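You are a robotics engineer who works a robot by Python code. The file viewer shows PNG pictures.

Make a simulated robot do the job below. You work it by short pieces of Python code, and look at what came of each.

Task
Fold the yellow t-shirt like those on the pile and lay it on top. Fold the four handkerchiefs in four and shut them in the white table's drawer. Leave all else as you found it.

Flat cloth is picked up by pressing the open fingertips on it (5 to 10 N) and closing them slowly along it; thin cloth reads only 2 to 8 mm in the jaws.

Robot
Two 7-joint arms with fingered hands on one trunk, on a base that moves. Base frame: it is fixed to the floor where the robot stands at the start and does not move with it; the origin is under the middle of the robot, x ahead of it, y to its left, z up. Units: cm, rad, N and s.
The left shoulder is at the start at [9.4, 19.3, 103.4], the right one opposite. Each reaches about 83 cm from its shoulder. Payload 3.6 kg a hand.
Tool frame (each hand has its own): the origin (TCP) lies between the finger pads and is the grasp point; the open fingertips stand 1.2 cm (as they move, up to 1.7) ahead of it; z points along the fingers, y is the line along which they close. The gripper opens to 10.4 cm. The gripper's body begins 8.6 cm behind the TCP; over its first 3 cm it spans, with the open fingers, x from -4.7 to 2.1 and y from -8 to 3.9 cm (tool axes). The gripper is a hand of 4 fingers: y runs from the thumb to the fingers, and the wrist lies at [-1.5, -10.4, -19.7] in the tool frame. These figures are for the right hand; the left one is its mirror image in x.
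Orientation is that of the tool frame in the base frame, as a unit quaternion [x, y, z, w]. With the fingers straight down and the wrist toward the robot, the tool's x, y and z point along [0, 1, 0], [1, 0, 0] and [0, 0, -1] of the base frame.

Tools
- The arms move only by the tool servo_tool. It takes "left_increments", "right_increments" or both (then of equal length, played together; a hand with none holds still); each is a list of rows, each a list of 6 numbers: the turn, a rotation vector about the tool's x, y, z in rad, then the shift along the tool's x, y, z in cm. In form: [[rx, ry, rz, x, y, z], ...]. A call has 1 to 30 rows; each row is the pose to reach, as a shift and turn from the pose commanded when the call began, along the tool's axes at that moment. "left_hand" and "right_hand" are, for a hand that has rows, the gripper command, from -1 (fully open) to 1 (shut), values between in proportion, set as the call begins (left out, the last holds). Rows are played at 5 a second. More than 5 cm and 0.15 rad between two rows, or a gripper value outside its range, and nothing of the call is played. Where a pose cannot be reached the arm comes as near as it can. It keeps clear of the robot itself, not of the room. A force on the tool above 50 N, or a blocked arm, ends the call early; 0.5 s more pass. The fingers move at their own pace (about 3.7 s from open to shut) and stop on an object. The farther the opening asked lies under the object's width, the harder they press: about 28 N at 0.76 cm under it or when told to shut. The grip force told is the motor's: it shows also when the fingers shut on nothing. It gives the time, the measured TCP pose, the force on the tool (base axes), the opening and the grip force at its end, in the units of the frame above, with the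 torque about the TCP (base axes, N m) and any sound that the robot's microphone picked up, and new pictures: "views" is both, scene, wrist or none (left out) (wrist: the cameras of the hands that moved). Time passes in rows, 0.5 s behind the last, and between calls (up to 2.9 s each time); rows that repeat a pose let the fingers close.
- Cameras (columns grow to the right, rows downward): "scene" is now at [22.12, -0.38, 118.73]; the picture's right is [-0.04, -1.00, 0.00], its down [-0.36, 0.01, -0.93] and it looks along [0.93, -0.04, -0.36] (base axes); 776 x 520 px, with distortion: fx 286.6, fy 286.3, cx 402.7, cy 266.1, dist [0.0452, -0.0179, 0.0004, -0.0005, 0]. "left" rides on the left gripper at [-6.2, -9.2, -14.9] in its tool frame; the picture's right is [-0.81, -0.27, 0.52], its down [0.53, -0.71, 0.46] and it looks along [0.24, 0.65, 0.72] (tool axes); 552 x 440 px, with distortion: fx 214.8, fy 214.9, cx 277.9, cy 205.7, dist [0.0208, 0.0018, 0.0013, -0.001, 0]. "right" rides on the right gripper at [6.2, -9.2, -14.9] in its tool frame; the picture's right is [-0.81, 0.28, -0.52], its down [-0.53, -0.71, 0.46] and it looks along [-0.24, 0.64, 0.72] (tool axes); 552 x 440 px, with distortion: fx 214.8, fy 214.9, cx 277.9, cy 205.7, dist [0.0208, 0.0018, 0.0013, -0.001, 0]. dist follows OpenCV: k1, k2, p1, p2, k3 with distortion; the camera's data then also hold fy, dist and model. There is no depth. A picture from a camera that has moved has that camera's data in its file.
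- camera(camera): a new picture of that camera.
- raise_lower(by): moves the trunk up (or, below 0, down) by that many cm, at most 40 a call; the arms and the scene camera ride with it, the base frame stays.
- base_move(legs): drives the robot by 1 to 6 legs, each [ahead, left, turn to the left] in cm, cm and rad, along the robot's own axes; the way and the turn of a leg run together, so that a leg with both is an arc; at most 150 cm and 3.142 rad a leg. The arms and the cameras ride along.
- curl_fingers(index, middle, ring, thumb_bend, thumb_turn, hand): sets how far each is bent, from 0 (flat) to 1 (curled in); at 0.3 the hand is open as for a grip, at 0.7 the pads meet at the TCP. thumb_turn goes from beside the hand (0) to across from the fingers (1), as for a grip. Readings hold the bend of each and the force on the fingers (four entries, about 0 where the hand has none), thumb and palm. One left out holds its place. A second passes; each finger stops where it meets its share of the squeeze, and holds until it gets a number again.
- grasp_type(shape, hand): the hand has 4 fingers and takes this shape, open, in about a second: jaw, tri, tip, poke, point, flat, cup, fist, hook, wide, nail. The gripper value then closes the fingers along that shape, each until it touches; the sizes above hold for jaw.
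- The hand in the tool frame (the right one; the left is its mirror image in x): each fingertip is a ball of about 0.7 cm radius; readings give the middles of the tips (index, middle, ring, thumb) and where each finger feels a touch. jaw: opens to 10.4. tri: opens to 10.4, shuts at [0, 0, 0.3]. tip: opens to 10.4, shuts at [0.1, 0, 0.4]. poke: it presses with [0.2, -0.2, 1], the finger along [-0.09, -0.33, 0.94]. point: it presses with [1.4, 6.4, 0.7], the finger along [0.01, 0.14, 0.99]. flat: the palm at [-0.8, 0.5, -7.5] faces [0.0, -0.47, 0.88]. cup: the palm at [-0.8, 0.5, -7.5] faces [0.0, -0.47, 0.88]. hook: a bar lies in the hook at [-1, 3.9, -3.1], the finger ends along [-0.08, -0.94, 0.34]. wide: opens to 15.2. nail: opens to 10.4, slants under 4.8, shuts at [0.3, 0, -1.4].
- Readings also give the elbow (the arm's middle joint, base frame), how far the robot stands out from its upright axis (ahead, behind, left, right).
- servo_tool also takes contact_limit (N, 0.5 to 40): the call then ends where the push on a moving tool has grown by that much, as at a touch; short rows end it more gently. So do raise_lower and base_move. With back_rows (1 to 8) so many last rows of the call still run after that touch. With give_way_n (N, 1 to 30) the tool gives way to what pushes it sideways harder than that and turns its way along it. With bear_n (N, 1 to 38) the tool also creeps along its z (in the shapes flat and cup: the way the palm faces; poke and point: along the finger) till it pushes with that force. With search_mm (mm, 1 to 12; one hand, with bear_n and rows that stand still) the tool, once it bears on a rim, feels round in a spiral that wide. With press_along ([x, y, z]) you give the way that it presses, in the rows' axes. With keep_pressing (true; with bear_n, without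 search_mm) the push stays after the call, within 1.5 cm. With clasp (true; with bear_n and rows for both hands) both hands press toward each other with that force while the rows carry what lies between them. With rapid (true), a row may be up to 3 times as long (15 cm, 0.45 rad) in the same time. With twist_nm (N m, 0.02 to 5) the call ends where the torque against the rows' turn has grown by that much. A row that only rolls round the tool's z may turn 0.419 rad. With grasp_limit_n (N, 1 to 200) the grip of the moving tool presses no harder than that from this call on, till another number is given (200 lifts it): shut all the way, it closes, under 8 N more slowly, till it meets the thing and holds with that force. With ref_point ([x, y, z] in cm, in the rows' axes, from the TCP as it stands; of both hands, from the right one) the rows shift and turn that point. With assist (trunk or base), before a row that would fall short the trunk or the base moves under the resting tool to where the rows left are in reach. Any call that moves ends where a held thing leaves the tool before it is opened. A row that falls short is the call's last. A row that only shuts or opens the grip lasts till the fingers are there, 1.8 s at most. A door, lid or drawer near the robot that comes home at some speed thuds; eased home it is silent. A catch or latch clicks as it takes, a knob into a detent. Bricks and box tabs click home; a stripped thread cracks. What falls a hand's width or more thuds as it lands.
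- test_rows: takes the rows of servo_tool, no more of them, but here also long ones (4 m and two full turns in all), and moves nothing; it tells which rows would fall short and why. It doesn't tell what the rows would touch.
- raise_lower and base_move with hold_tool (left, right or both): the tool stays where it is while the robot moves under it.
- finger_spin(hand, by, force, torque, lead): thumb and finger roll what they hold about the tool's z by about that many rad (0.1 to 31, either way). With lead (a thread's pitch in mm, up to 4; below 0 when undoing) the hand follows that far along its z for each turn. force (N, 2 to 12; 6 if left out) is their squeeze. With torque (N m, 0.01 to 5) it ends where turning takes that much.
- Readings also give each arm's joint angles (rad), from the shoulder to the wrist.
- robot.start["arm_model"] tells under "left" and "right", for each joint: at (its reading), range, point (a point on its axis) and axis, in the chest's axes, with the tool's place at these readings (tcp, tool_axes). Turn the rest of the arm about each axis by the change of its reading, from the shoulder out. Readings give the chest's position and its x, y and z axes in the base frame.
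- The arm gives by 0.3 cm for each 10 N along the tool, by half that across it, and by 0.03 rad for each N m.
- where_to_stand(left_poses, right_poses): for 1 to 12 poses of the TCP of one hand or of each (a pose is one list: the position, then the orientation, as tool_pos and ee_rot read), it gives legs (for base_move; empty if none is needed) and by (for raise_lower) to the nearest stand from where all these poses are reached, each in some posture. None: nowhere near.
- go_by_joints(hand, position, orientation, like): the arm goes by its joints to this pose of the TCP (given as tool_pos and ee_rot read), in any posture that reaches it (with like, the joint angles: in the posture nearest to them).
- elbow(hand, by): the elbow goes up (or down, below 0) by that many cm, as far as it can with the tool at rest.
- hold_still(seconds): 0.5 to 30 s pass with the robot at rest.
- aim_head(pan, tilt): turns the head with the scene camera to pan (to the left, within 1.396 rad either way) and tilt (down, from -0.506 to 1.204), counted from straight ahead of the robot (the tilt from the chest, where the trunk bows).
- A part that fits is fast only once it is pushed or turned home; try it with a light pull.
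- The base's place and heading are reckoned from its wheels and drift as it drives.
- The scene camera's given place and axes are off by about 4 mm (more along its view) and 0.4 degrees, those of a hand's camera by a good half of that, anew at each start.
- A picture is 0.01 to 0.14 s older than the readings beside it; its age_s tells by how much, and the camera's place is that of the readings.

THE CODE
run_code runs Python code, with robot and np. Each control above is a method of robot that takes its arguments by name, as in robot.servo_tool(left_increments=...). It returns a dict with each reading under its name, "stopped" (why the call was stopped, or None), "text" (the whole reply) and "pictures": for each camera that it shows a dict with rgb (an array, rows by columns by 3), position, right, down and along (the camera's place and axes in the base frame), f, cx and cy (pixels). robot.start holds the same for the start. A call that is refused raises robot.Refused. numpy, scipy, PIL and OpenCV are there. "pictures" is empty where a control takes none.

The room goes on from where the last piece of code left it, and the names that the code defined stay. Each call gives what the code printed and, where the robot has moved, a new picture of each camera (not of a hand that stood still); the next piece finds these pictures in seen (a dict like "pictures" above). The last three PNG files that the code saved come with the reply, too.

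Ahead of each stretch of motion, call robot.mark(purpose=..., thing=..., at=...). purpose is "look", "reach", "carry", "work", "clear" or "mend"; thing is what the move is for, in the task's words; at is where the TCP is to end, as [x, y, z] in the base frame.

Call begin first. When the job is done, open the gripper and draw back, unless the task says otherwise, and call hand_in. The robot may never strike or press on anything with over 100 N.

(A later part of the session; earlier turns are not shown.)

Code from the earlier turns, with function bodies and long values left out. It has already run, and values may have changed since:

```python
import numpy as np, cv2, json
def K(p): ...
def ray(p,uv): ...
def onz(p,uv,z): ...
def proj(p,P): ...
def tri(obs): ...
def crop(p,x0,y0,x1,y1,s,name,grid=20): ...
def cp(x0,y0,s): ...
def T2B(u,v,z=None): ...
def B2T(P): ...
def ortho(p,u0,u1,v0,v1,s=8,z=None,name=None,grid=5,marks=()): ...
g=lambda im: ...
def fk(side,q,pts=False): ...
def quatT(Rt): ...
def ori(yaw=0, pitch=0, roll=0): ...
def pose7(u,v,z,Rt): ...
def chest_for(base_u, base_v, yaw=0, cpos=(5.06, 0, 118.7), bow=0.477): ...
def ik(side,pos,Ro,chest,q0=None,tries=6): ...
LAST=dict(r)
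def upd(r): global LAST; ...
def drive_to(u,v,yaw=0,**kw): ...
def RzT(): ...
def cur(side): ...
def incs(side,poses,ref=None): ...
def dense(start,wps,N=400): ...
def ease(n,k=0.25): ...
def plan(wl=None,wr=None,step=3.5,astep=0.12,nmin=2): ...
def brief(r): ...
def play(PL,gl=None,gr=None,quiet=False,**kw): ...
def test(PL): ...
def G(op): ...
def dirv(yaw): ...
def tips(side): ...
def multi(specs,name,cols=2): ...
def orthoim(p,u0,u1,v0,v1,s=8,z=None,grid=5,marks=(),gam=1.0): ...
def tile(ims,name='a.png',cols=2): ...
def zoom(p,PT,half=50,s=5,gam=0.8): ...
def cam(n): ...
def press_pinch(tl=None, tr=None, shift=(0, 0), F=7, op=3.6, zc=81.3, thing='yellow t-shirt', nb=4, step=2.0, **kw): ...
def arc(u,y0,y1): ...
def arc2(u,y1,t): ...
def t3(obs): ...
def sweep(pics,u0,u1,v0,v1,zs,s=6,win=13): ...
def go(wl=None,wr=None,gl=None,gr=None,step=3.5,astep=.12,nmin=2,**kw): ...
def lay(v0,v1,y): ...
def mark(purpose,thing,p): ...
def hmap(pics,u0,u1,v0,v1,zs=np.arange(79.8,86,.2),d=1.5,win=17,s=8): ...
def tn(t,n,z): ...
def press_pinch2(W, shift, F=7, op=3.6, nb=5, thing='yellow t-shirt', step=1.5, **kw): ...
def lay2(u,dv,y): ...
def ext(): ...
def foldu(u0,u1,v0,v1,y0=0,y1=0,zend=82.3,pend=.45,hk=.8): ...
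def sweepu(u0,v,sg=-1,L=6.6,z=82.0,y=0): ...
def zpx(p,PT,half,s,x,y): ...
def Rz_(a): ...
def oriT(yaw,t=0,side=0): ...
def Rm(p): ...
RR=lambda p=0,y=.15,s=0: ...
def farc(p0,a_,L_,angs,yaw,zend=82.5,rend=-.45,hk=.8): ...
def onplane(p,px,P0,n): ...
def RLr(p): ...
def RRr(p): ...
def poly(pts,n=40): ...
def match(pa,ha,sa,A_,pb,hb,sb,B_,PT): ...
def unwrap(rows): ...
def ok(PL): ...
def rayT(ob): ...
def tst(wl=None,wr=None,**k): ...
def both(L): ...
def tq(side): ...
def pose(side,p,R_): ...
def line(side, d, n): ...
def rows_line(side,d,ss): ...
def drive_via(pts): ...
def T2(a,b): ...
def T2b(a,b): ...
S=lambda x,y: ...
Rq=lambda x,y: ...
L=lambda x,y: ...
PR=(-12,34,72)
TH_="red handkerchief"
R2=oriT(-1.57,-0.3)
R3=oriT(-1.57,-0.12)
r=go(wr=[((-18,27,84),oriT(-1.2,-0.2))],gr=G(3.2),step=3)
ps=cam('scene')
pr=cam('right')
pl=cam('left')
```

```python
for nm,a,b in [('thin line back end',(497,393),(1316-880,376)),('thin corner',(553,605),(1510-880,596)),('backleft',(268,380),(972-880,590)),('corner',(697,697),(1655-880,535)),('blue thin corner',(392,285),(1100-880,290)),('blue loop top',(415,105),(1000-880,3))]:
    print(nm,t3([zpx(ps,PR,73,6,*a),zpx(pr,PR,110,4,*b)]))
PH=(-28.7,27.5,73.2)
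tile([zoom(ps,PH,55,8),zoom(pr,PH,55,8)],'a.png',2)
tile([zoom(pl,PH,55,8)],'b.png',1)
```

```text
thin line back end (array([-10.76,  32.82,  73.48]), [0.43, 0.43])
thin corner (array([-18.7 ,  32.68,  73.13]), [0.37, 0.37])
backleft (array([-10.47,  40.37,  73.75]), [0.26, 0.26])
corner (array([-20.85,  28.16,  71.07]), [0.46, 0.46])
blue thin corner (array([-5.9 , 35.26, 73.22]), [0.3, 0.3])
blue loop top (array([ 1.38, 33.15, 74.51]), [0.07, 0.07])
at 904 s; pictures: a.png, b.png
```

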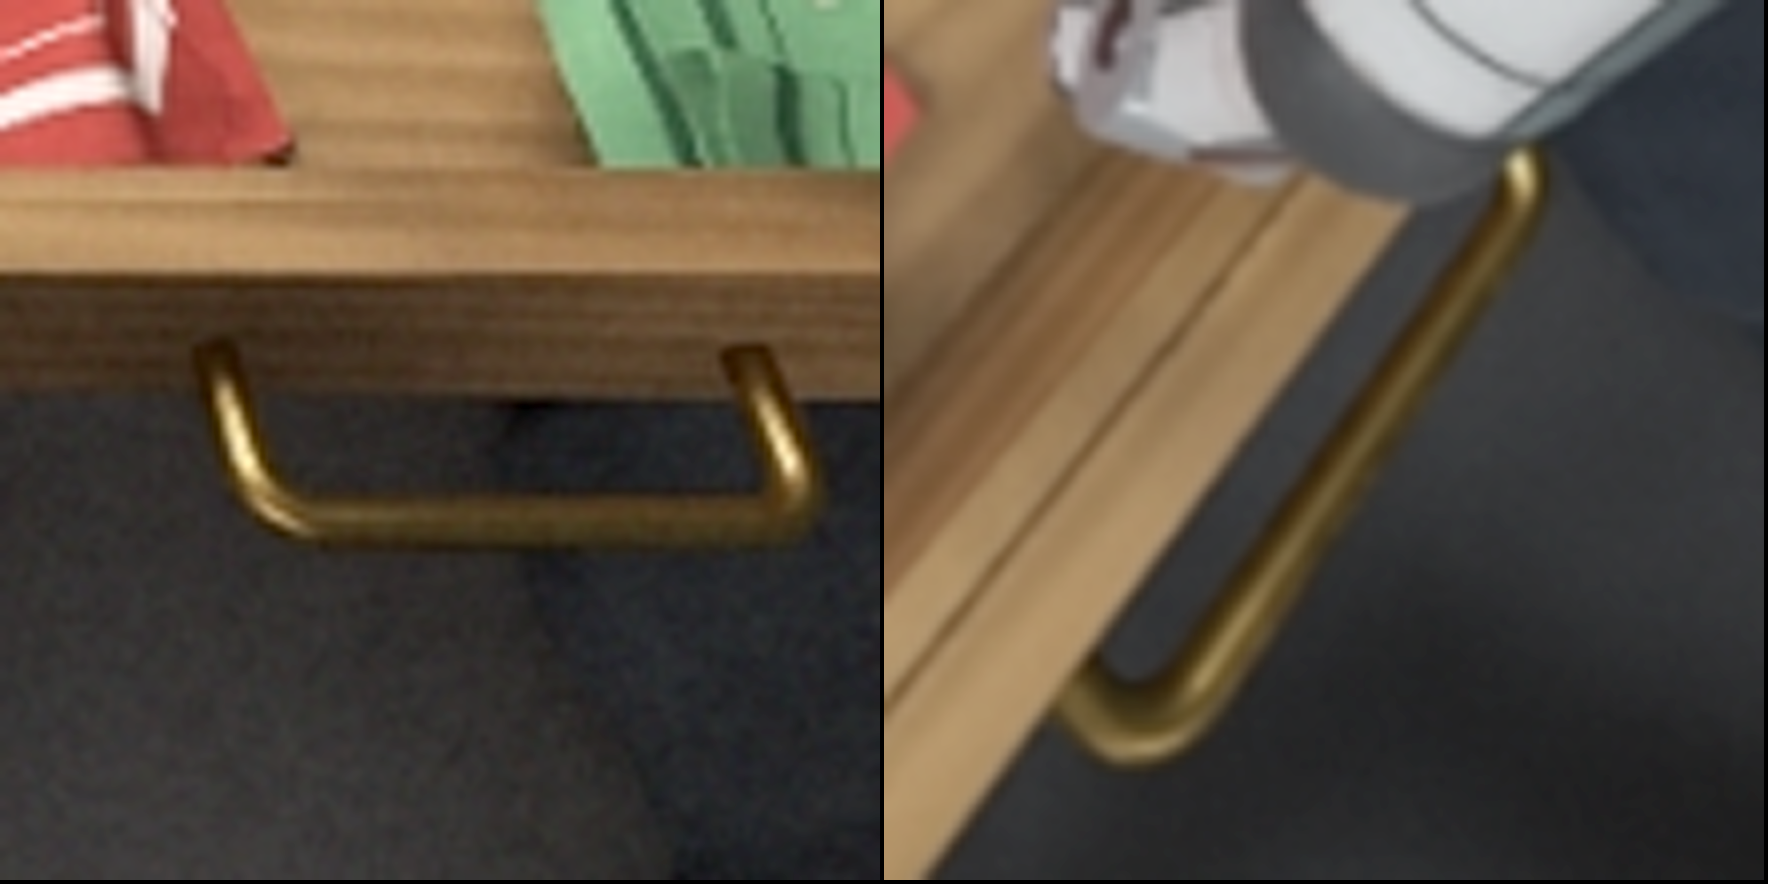

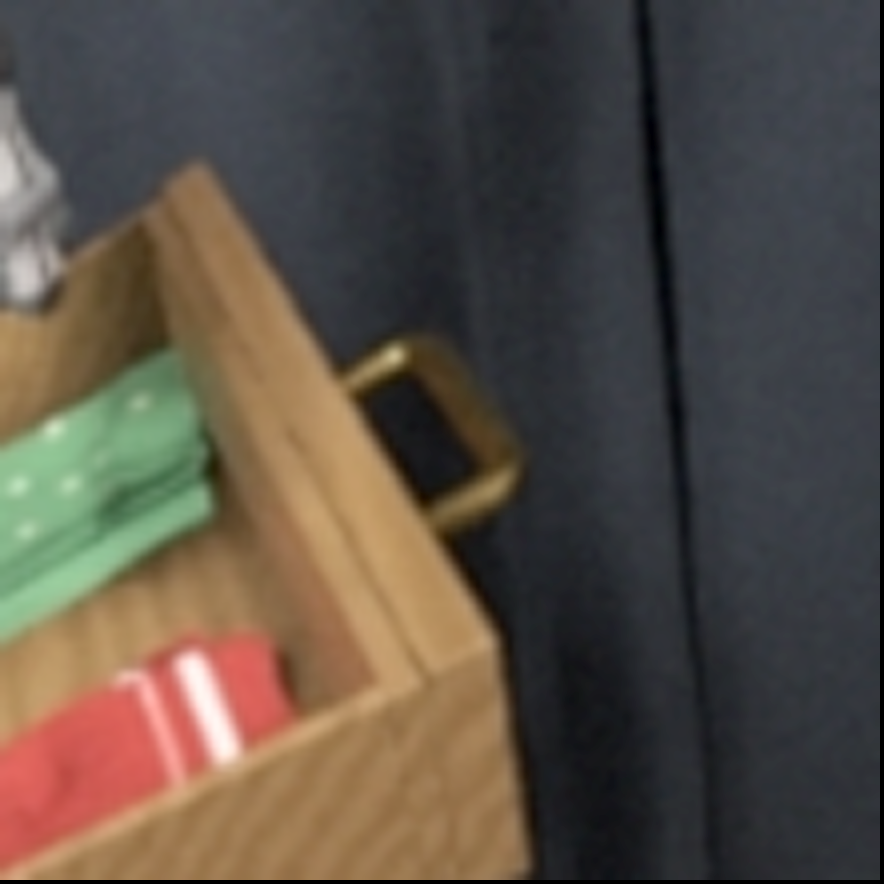

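```python
print(t3([zpx(ps,PH,55,8,275,508),zpx(pr,PH,55,8,266,728),zpx(pl,PH,55,8,503,472)]))
print(t3([zpx(ps,PH,55,8,792,508),zpx(pr,PH,55,8,641,195),zpx(pl,PH,55,8,425,355)]))
RH=oriT(0,1.25,0)
print(RH)
W=[((-30,27,84),oriT(-0.6,0.45)),((-35.5,27.6,77.5),oriT(-0.1,1.1)),((-33,27.8,74.5),RH),((-28.2,27.8,72.9),RH)]
print(tst(wr=W))
print(tst(wr=W+[((-15,27.8,72.9),RH),((-0.5,27.8,72.9),RH)]))
print(LAST['right_joint angles'])
```

```text
(array([-29.44,  31.51,  72.8 ]), [0.52, 0.47, 0.32])
(array([-29.49,  21.14,  72.54]), [0.58, 0.59, 0.18])
[[ 0.    0.32  0.95]
 [ 1.    0.    0.  ]
 [ 0.    0.95 -0.32]]
TEST FAIL 24 rows: right hand would fall short: row 6, 7, 8, 9, 10, 11, 12, 13, 14, 15, 16, 17, 18, 19, 20, 21, 22, 23, 24 (row 6: joint 4 at its end (1 is at the shoulder); short by 1.0 cm and 0.07 rad; another posture of the arm reaches the last pose; with assist the robot looks for a place from which the rows are in reach)
False
TEST FAIL 40 rows: right hand would fall short: row 6, 7, 8, 9, 10, 11, 12, 13, 14, 15, 16, 17, 18, 19, 20, 21 (row 6: joint 4 at its end (1 is at the shoulder); short by 1.9 cm and 0.122 rad; another posture of the arm reaches the last pose; with assist the robot looks for a place from which the rows are in reach)
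False
[2.346, 1.056, -2.037, 2.157, 1.183, -1.587, 2.334]
at 904 s; pictures: scene
```

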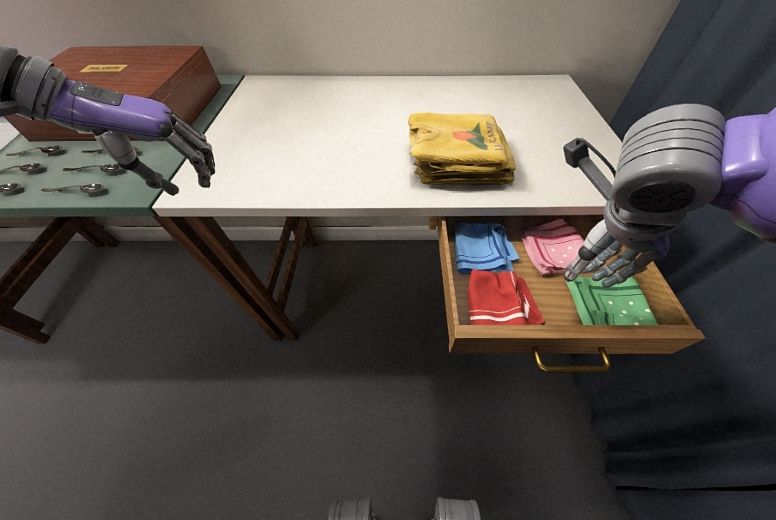

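```python
for pit in (1.25,1.05,0.9):
  for yaw in (0,):
    RH=oriT(yaw,pit,0);zz=RH[:,2]
    B=np.array([-29.4,27.3,72.7])+0.4*zz
    for nm,W in [('a',[((-20,26,84.5),oriT(-0.6,0.45)),((-28,26.5,82.5),oriT(-0.1,pit-0.1)),((-33,27.3,78),RH),(B-3*zz,RH),(B,RH)]),
             ('b',[((-15,24,86),oriT(-0.6,0.45)),((-20,25,84),oriT(-0.1,pit-0.1)),((-29,27,82),RH),((-33,27.3,77.5),RH),(B-3*zz,RH),(B,RH)])]:
        print(pit,nm,tst(wr=W+[(B+[14,0,0],RH),(B+[27.7,0,0],RH)]))
```

```text
TEST FAIL 46 rows: right hand would fall short: row 8, 9, 10, 11, 12, 13, 14, 15, 16, 17 (row 8: joint 4 at its end (1 is at the shoulder); short by 0.9 cm and 0.192 rad; another posture of the arm reaches the last pose; with assist the robot looks for a place from which the rows are in reach)
1.25 a False
1.25 b True
TEST FAIL 45 rows: right hand would fall short: row 8, 9, 10, 11, 12, 13, 14, 15, 16, 17 (row 8: joint 4 at its end (1 is at the shoulder); short by 1.0 cm and 0.192 rad; another posture of the arm reaches the last pose; with assist the robot looks for a place from which the rows are in reach)
1.05 a False
1.05 b True
TEST FAIL 44 rows: right hand would fall short: row 8, 9, 10, 11, 12, 13, 14, 15, 16, 17 (row 8: joint 4 at its end (1 is at the shoulder); short by 0.5 cm and 0.105 rad; another posture of the arm reaches the last pose; with assist the robot looks for a place from which the rows are in reach)
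0.9 a False
0.9 b True
at 904 s; pictures: scene
```

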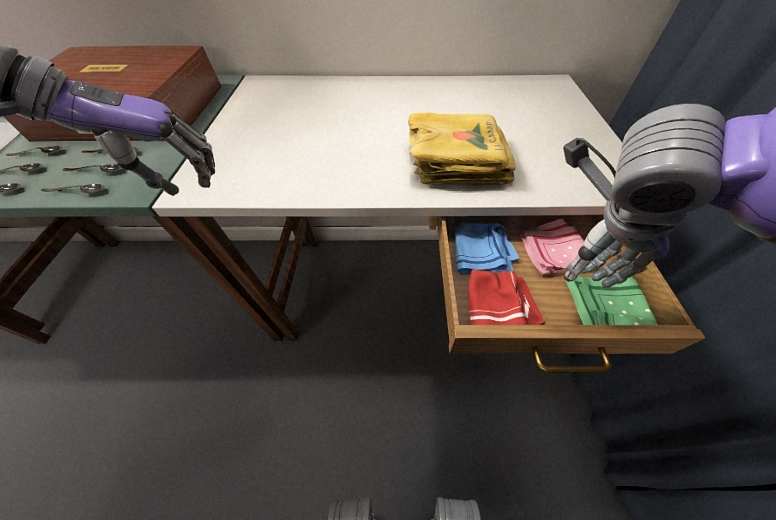

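```python
TH_="white table's drawer"
RH=oriT(0,1.05,0);zz=RH[:,2];B=np.array([-29.4,27.3,72.7])+0.4*zz
mark('reach',TH_,tuple(B))
r=go(wr=[((-16,24.5,85.5),oriT(-0.6,0.45)),((-20,25,84),oriT(-0.1,0.95)),((-29,27,82),RH),((-33,27.3,77.5),RH),(B-3*zz,RH)],step=3.5)
print(ext())
ps=cam('scene');pr=cam('right');pl=cam('left')
PH=(-29.4,26.5,72.7)
tile([zoom(ps,PH,55,8),zoom(pr,PH,73,6)],'a.png',2)
tile([zoom(pl,PH,55,8)],'b.png',1)
```

```text
t 910.5 stopped: None 
  l [-8.25 86.46 92.98] yaw -1.21 z [ 0.04 -0.09 -0.99] F [0.6, -0.4, -0.8] open 2.97 grip 0.1 ff [0.0, 0.0, 0.0, 0.1, 0.0, 0.0] elb [-40. 101. 107.]
  r [-31.65  27.3   73.98] yaw -0.01 z [ 0.87 -0.   -0.5 ] F [-0.4, -0.4, -0.9] open 3.09 grip 0.2 ff [0.0, 0.0, 0.0, 0.0, 0.0, 0.1] elb [-51.   8.  97.]
  > right joints allow a turn about the tool's z of: [1.222, -1.92]
  > stops so far: 2, the hardest at 61 N
0.1
at 910 s; pictures: scene, right, a.png, b.png
```

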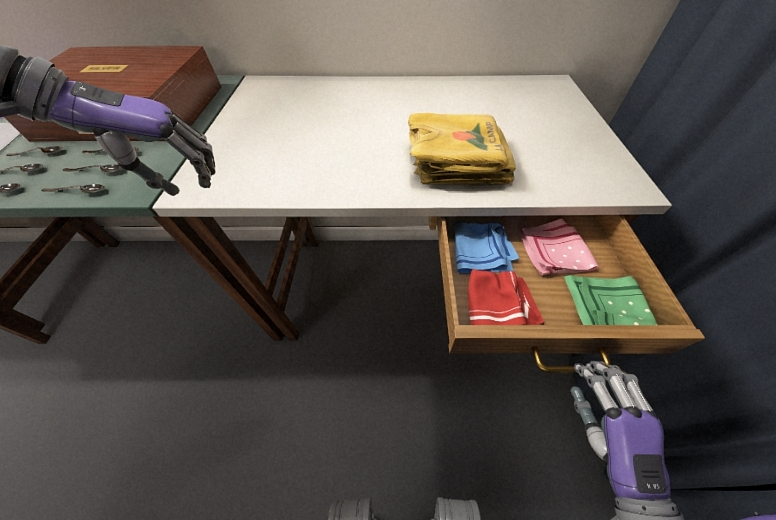

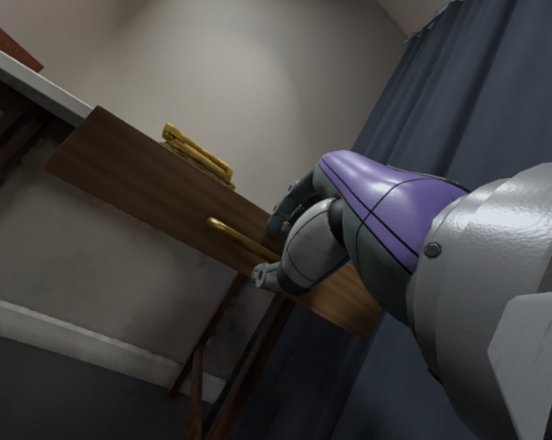

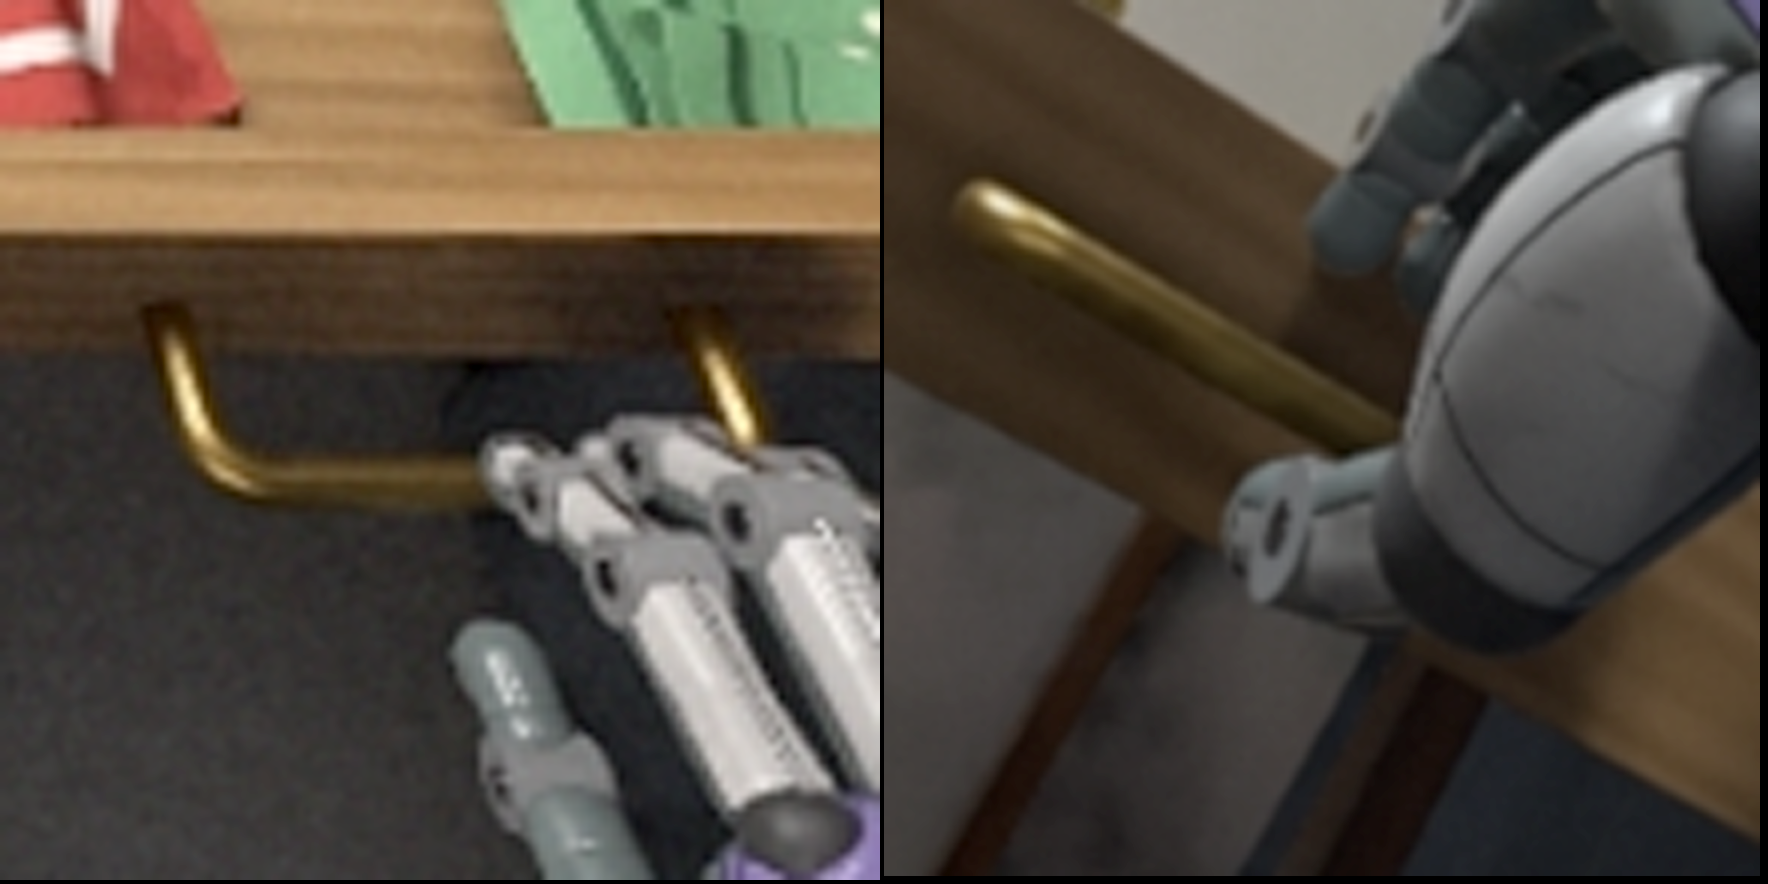

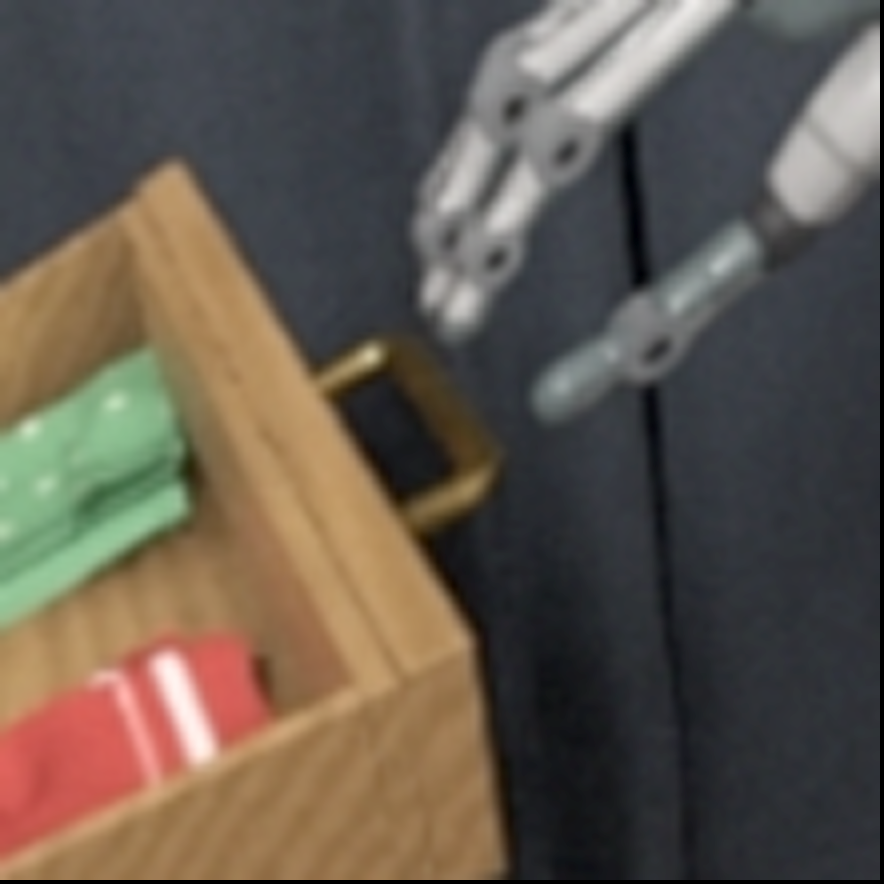

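```python
def rayT(o):
    p,uv=o
    K_=np.array([[p['f'],0,p['cx']],[0,p.get('fy',p['f']),p['cy']],[0,0,1]])
    n=cv2.undistortPoints(np.array([[uv]],float),K_,np.array(p['dist'],float))[0,0]
    d=n[0]*np.array(p['right'])+n[1]*np.array(p['down'])+np.array(p['along'])
    return B2T(p['position']),RzT().T@d
def uz(o1,o2):
    (a,d),(b,e)=rayT(o1),rayT(o2)
    s=np.linalg.solve(np.c_[d[[0,2]],-e[[0,2]]],(b-a)[[0,2]]);return a+s[0]*d,b+s[1]*e
print(uz(zpx(pr,PH,73,6,316,345),zpx(ps,PH,55,8,400,482)))
print(uz(zpx(pr,PH,73,6,316,345),zpx(pl,PH,55,8,440,405)))
print(tips('right'))
print('tip seen',t3([zpx(ps,PH,55,8,510,462),zpx(pr,PH,73,6,470,232),zpx(pl,PH,55,8,458,322)]))
```

```text
(array([-30.2 ,  29.24,  73.02]), array([-30.2 ,  27.87,  73.02]))
(array([-29.29,  29.04,  73.  ]), array([-29.29,  26.45,  73.  ]))
[[-30.18  27.89  75.8 ]
 [-30.14  26.2   75.74]
 [-30.54  24.57  76.12]
 [-32.61  27.26  71.68]]
tip seen (array([-30.15,  27.57,  75.68]), [0.63, 0.47, 0.32])
at 910 s; pictures: none, as the robot has not moved
```

```python
B=np.array([-29.5,27.3,73.0])+0.4*zz
mark('reach',TH_,tuple(B))
r=go(wr=[(B,RH)],step=1.0,quiet=True,contact_limit=8)
r=upd(robot.servo_tool(right_increments=[[0]*6]*2,right_hand=1.0));brief(r)
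print(r['right_touch'],tq('right'))
ps=cam('scene');pr=cam('right');pl=cam('left')
tile([zoom(pl,PH,55,8),zoom(pr,PH,73,6)],'a.png',2)
```

```text
t 914.0 stopped: None 
  l [-8.18 86.45 92.95] yaw -1.21 z [ 0.04 -0.09 -0.99] F [0.5, -0.3, -0.7] open 2.97 grip 0.0 ff [0.0, 0.1, 0.0, 0.0, 0.0, 0.1] elb [-40. 101. 107.]
  r [-28.76  27.29  72.71] yaw -0.01 z [ 0.87 -0.   -0.5 ] F [8.1, 1.4, -1.0] open 0.0 grip 27.8 ff [24.6, 4.0, 2.6, 0.0, 27.7, 0.0] elb [-50.   8.  96.]
  > right joints allow a turn about the tool's z of: [3.316, -1.92]
  > stops so far: 2, the hardest at 61 N
[[0.66, 0.32, -0.6], [-1.08, 0.13, -0.22], [-2.68, 0.34, -0.41], [0.1, -0.51, -0.58]] (array([ 0.12, -0.19,  0.09]), array([ 8.21, -0.45, -1.  ]))
at 914 s; pictures: scene, right, a.png
```

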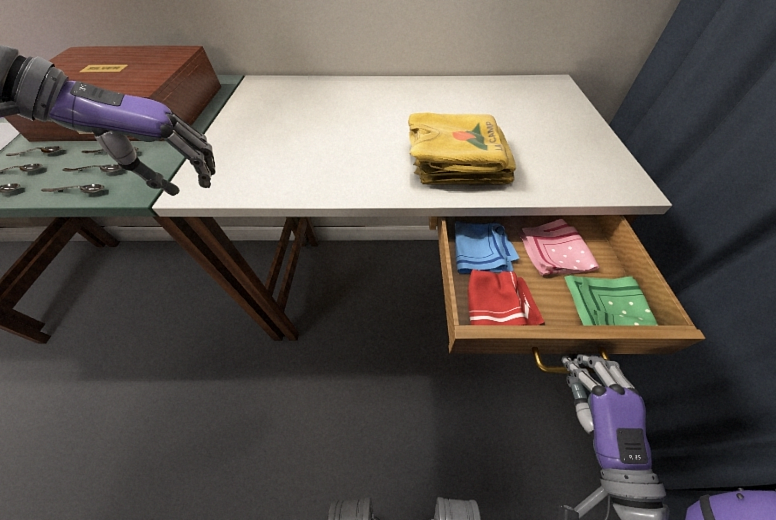

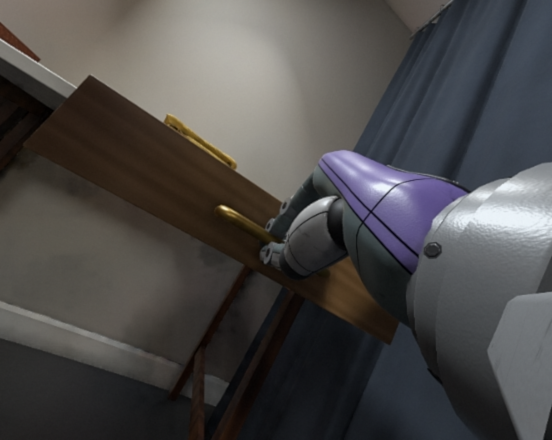

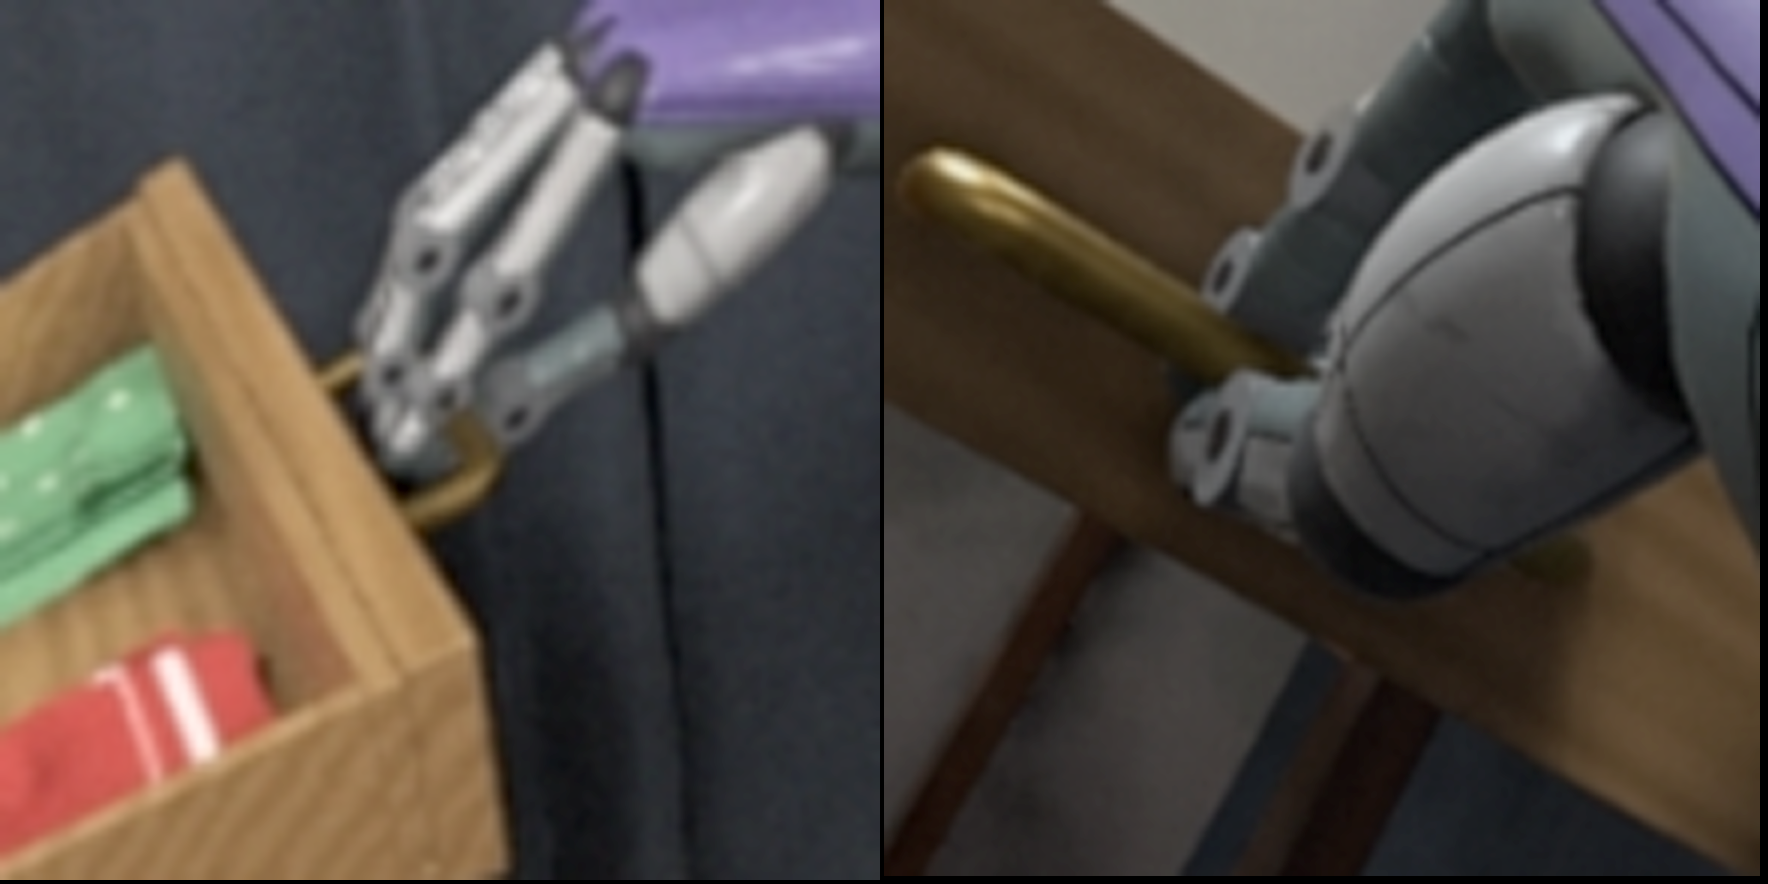

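```python
mark('work',TH_,(-1.0,27.3,72.8))
ss=24.3*ease(16)
r=upd(robot.servo_tool(right_increments=rows_line('right',(1,0,0),ss),give_way_n=8));brief(r)
print(tq('right'),ext())
ps=cam('scene');pr=cam('right');pl=cam('left')
PC=(-2,27,75)
tile([zoom(ps,PC,110,4),zoom(pl,PC,55,8)],'a.png',2)
```

```text
t 917.6 stopped: None 
  l [-8.22 86.48 92.97] yaw -1.21 z [ 0.04 -0.09 -0.99] F [0.7, -0.5, -0.8] open 2.97 grip 0.0 ff [0.1, 0.0, 0.0, 0.1, 0.0, 0.0] elb [-40. 101. 107.]
  r [-4.83 27.56 72.62] yaw 0.00 z [ 0.87  0.   -0.5 ] F [-3.1, 3.2, -2.1] open 0.0 grip 27.5 ff [12.4, 0.0, 1.0, 0.1, 30.7, 0.1] elb [-42.  12.  94.]
  > right joints allow a turn about the tool's z of: [5.411, -2.269]
  > stops so far: 2, the hardest at 61 N
(array([ 0.11, -0.3 ,  0.02]), array([-2.3 ,  3.81, -2.1 ])) 5.1
at 918 s; pictures: scene, right, a.png
```

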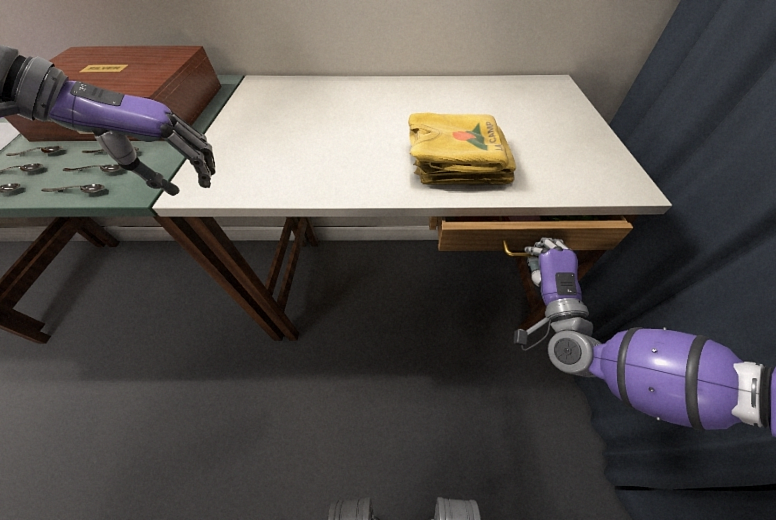

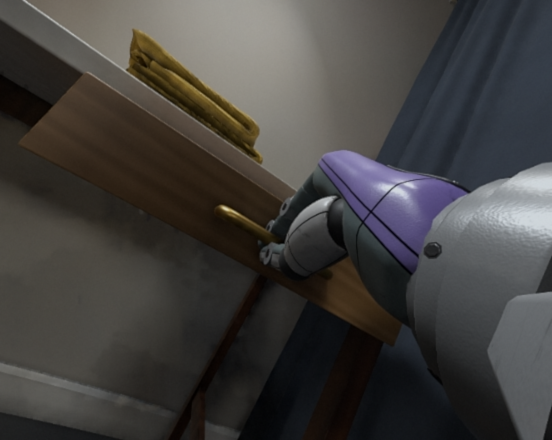

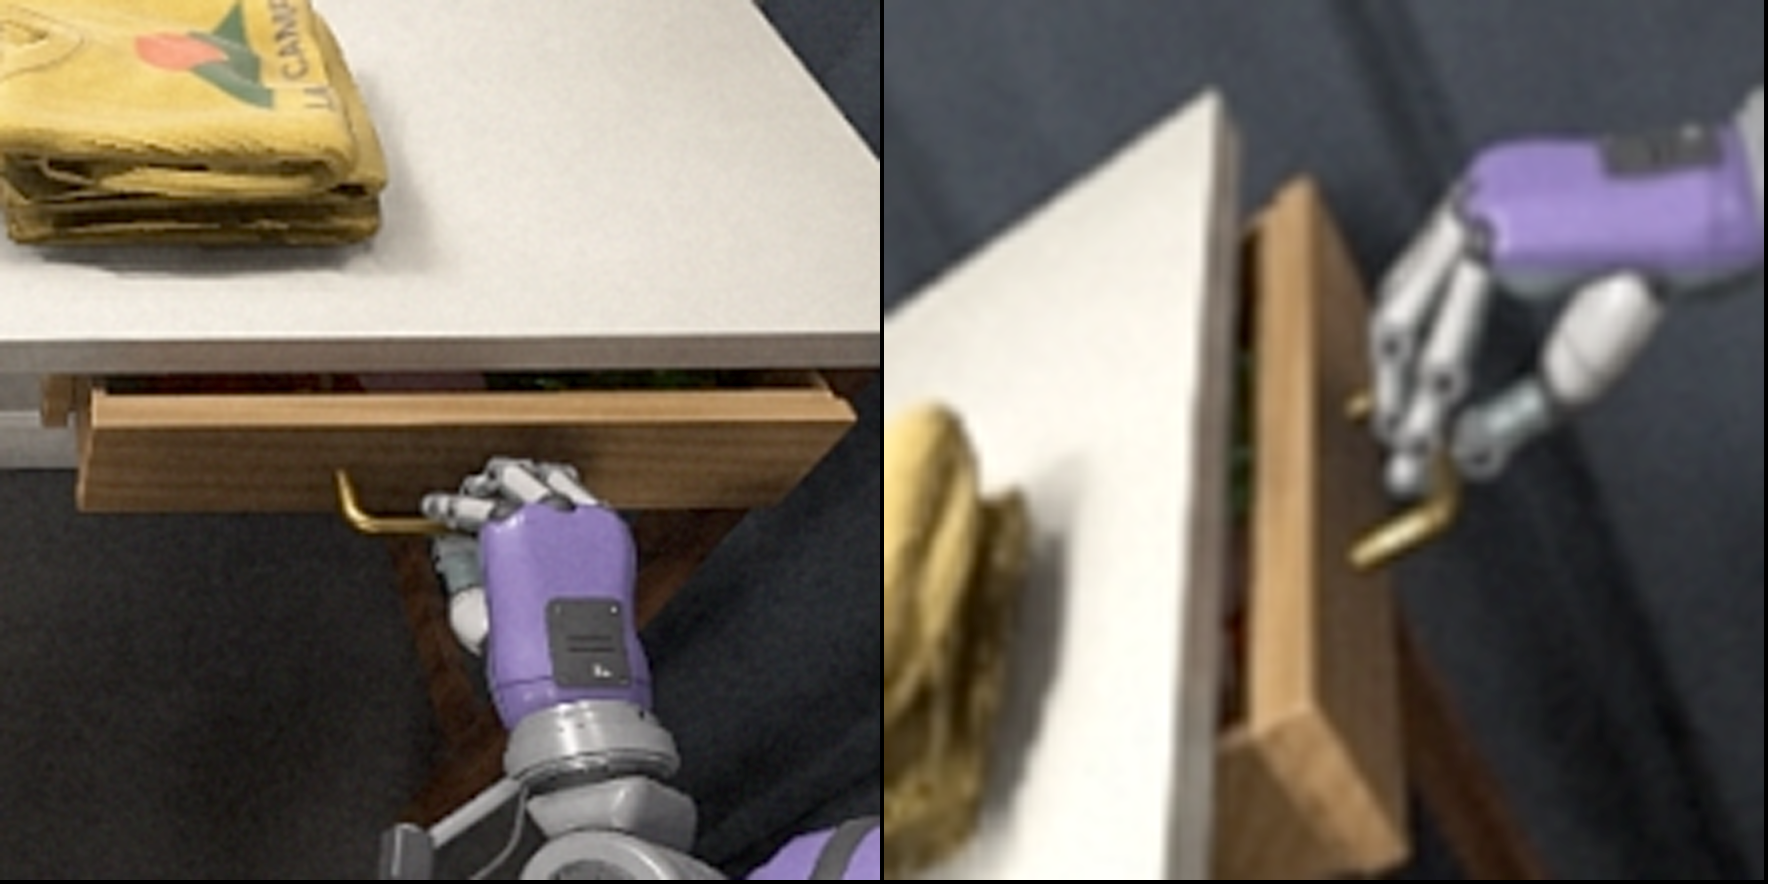

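```python
ss=[0.5,1.0,1.5,2.0,2.5,2.9,3.2,3.5,3.7,3.9,4.1,4.3,4.5,4.7,4.9,5.1]
r=upd(robot.servo_tool(right_increments=rows_line('right',(1,0.012,0),ss),contact_limit=9));brief(r)
print(tq('right'),ext(),r['right_touch'])
ps=cam('scene');pr=cam('right');pl=cam('left')
tile([zoom(ps,PC,110,4),zoom(pl,PC,55,8)],'a.png',2)
```

```text
t 921.2 stopped: None 
  l [-8.21 86.46 92.96] yaw -1.21 z [ 0.04 -0.09 -0.99] F [0.6, -0.5, -0.9] open 2.97 grip 0.1 ff [0.1, 0.0, 0.1, 0.0, 0.0, 0.0] elb [-40. 101. 107.]
  r [ 0.28 27.62 72.59] yaw 0.00 z [ 0.87  0.   -0.5 ] F [-3.0, 2.1, -2.1] open 0.0 grip 27.6 ff [12.1, 0.0, 1.0, 0.0, 30.6, 0.0] elb [-39.  14.  94.]
  > right joints allow a turn about the tool's z of: [5.411, -2.269]
  > stops so far: 2, the hardest at 61 N
(array([ 0.11, -0.27,  0.02]), array([-2.45,  2.72, -2.1 ])) 8.1 [[0.73, 0.28, -1.08], None, [-2.65, 0.11, -0.65], [0.14, -0.65, -0.69]]
at 921 s; pictures: scene, right, a.png
```

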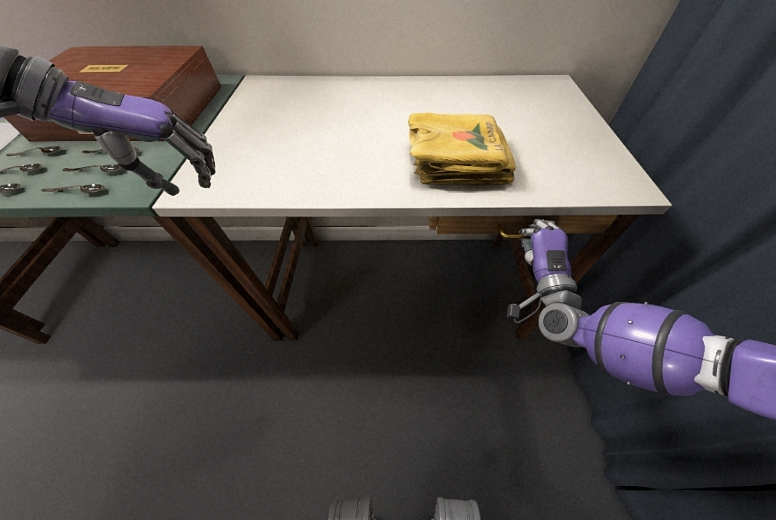

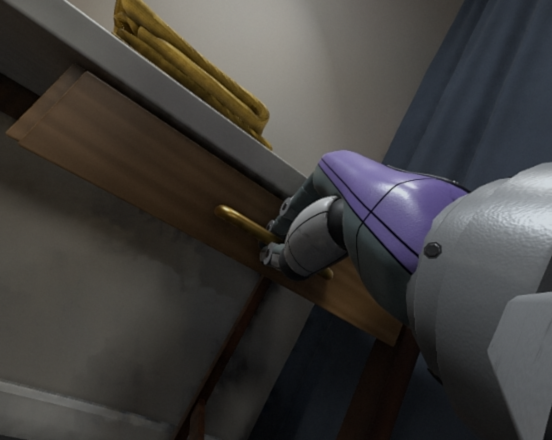

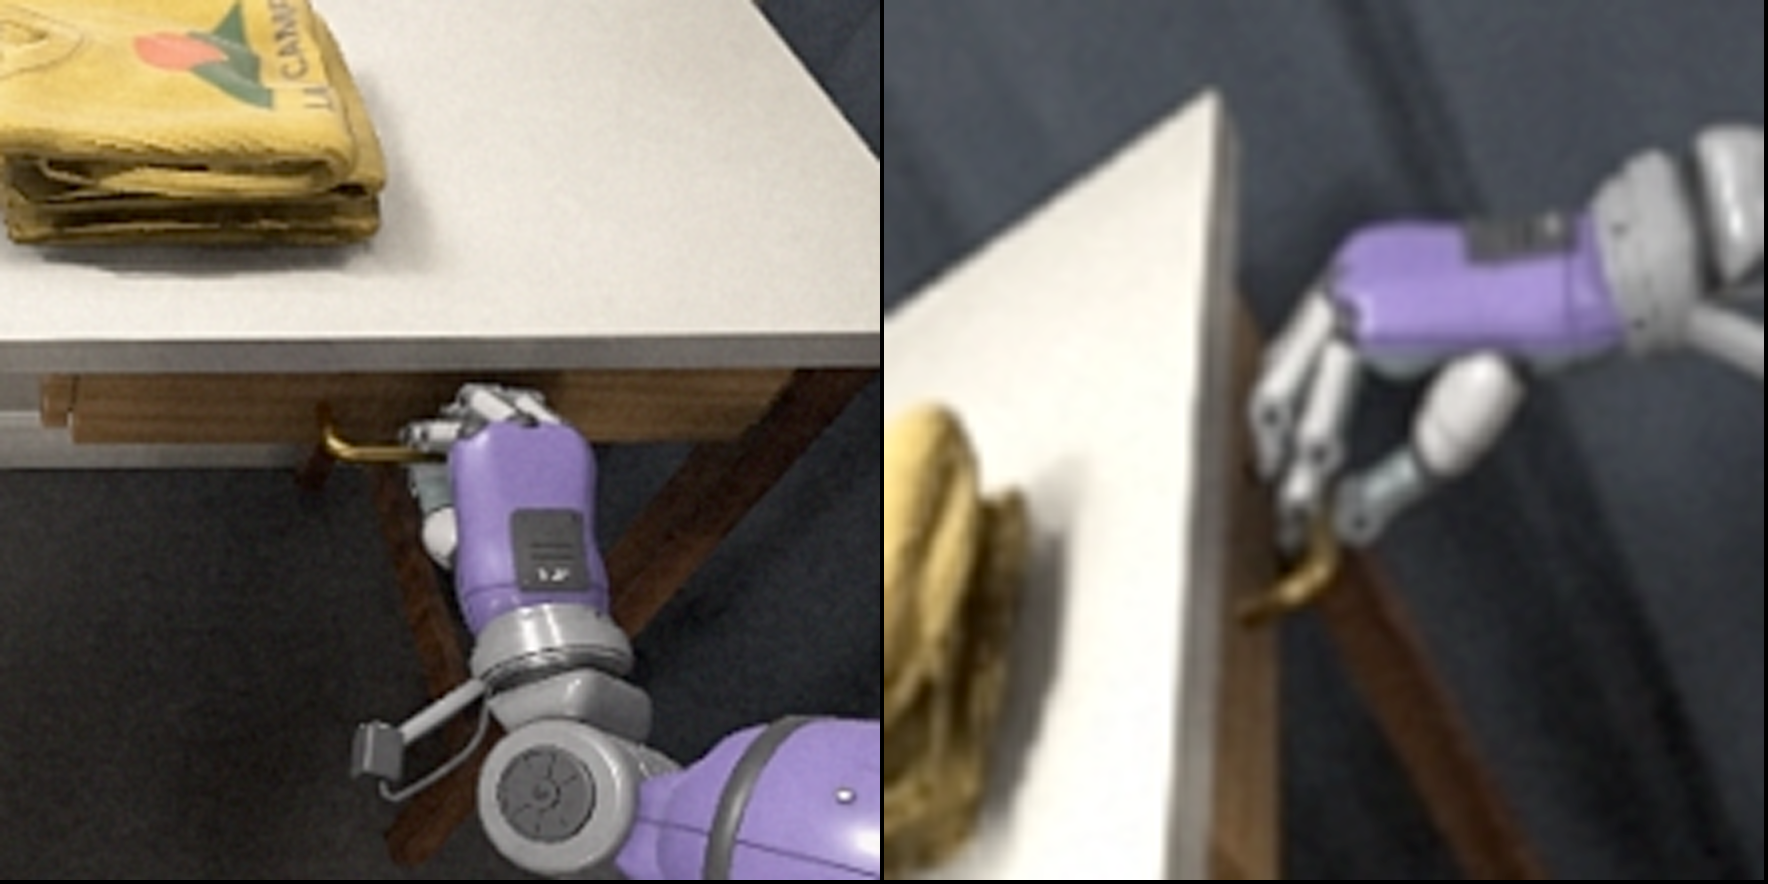

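```python
mark('work',TH_,(1.0,27.6,72.6))
ss=[0.2,0.4,0.6,0.8,1.0,1.2,1.4,1.6,1.8]
r=upd(robot.servo_tool(right_increments=rows_line('right',(1,0.012,0),ss),contact_limit=8));brief(r)
print(tq('right'),ext(),r['right_touch'])
ps=cam('scene');pr=cam('right');pl=cam('left')
tile([zoom(ps,PC,110,4),zoom(pl,PC,55,8)],'a.png',2)
tile([zoom(pr,(4,46,74),55,8,0.6),zoom(ps,(4,46,74),30,14,0.6)],'b.png',2)
```

```text
t 923.5 stopped: stopped in row 9 (right hand): the force on the tool changed by as much as was asked; the commanded pose now lies on the row's line, as far along as the tool got 
  l [-8.24 86.44 92.98] yaw -1.21 z [ 0.04 -0.09 -0.99] F [0.7, -0.4, -0.9] open 2.97 grip 0.1 ff [0.1, 0.1, 0.0, 0.1, 0.0, 0.0] elb [-40. 101. 107.]
  r [ 1.28 27.54 72.24] yaw 0.01 z [ 0.87 -0.   -0.5 ] F [-4.0, -0.5, -1.1] open 0.0 grip 28.0 ff [5.1, 0.1, 0.0, 0.0, 7.0, 0.1] elb [-39.  15.  93.]
  > right joints allow a turn about the tool's z of: [5.411, -2.269]
  > heard: thud
  > stops so far: 2, the hardest at 61 N
  > stopped in row 9 (right hand): the force on the tool changed by as much as was asked; the commanded pose now lies on the row's line, as far along as the tool got
(array([ 0.07, -0.28,  0.01]), array([-4.01,  0.41, -1.1 ])) 8.1 [[0.7, 0.2, -1.74], None, None, [0.02, -0.74, -1.83]]
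at 923 s; pictures: scene, right, a.png, b.png
```

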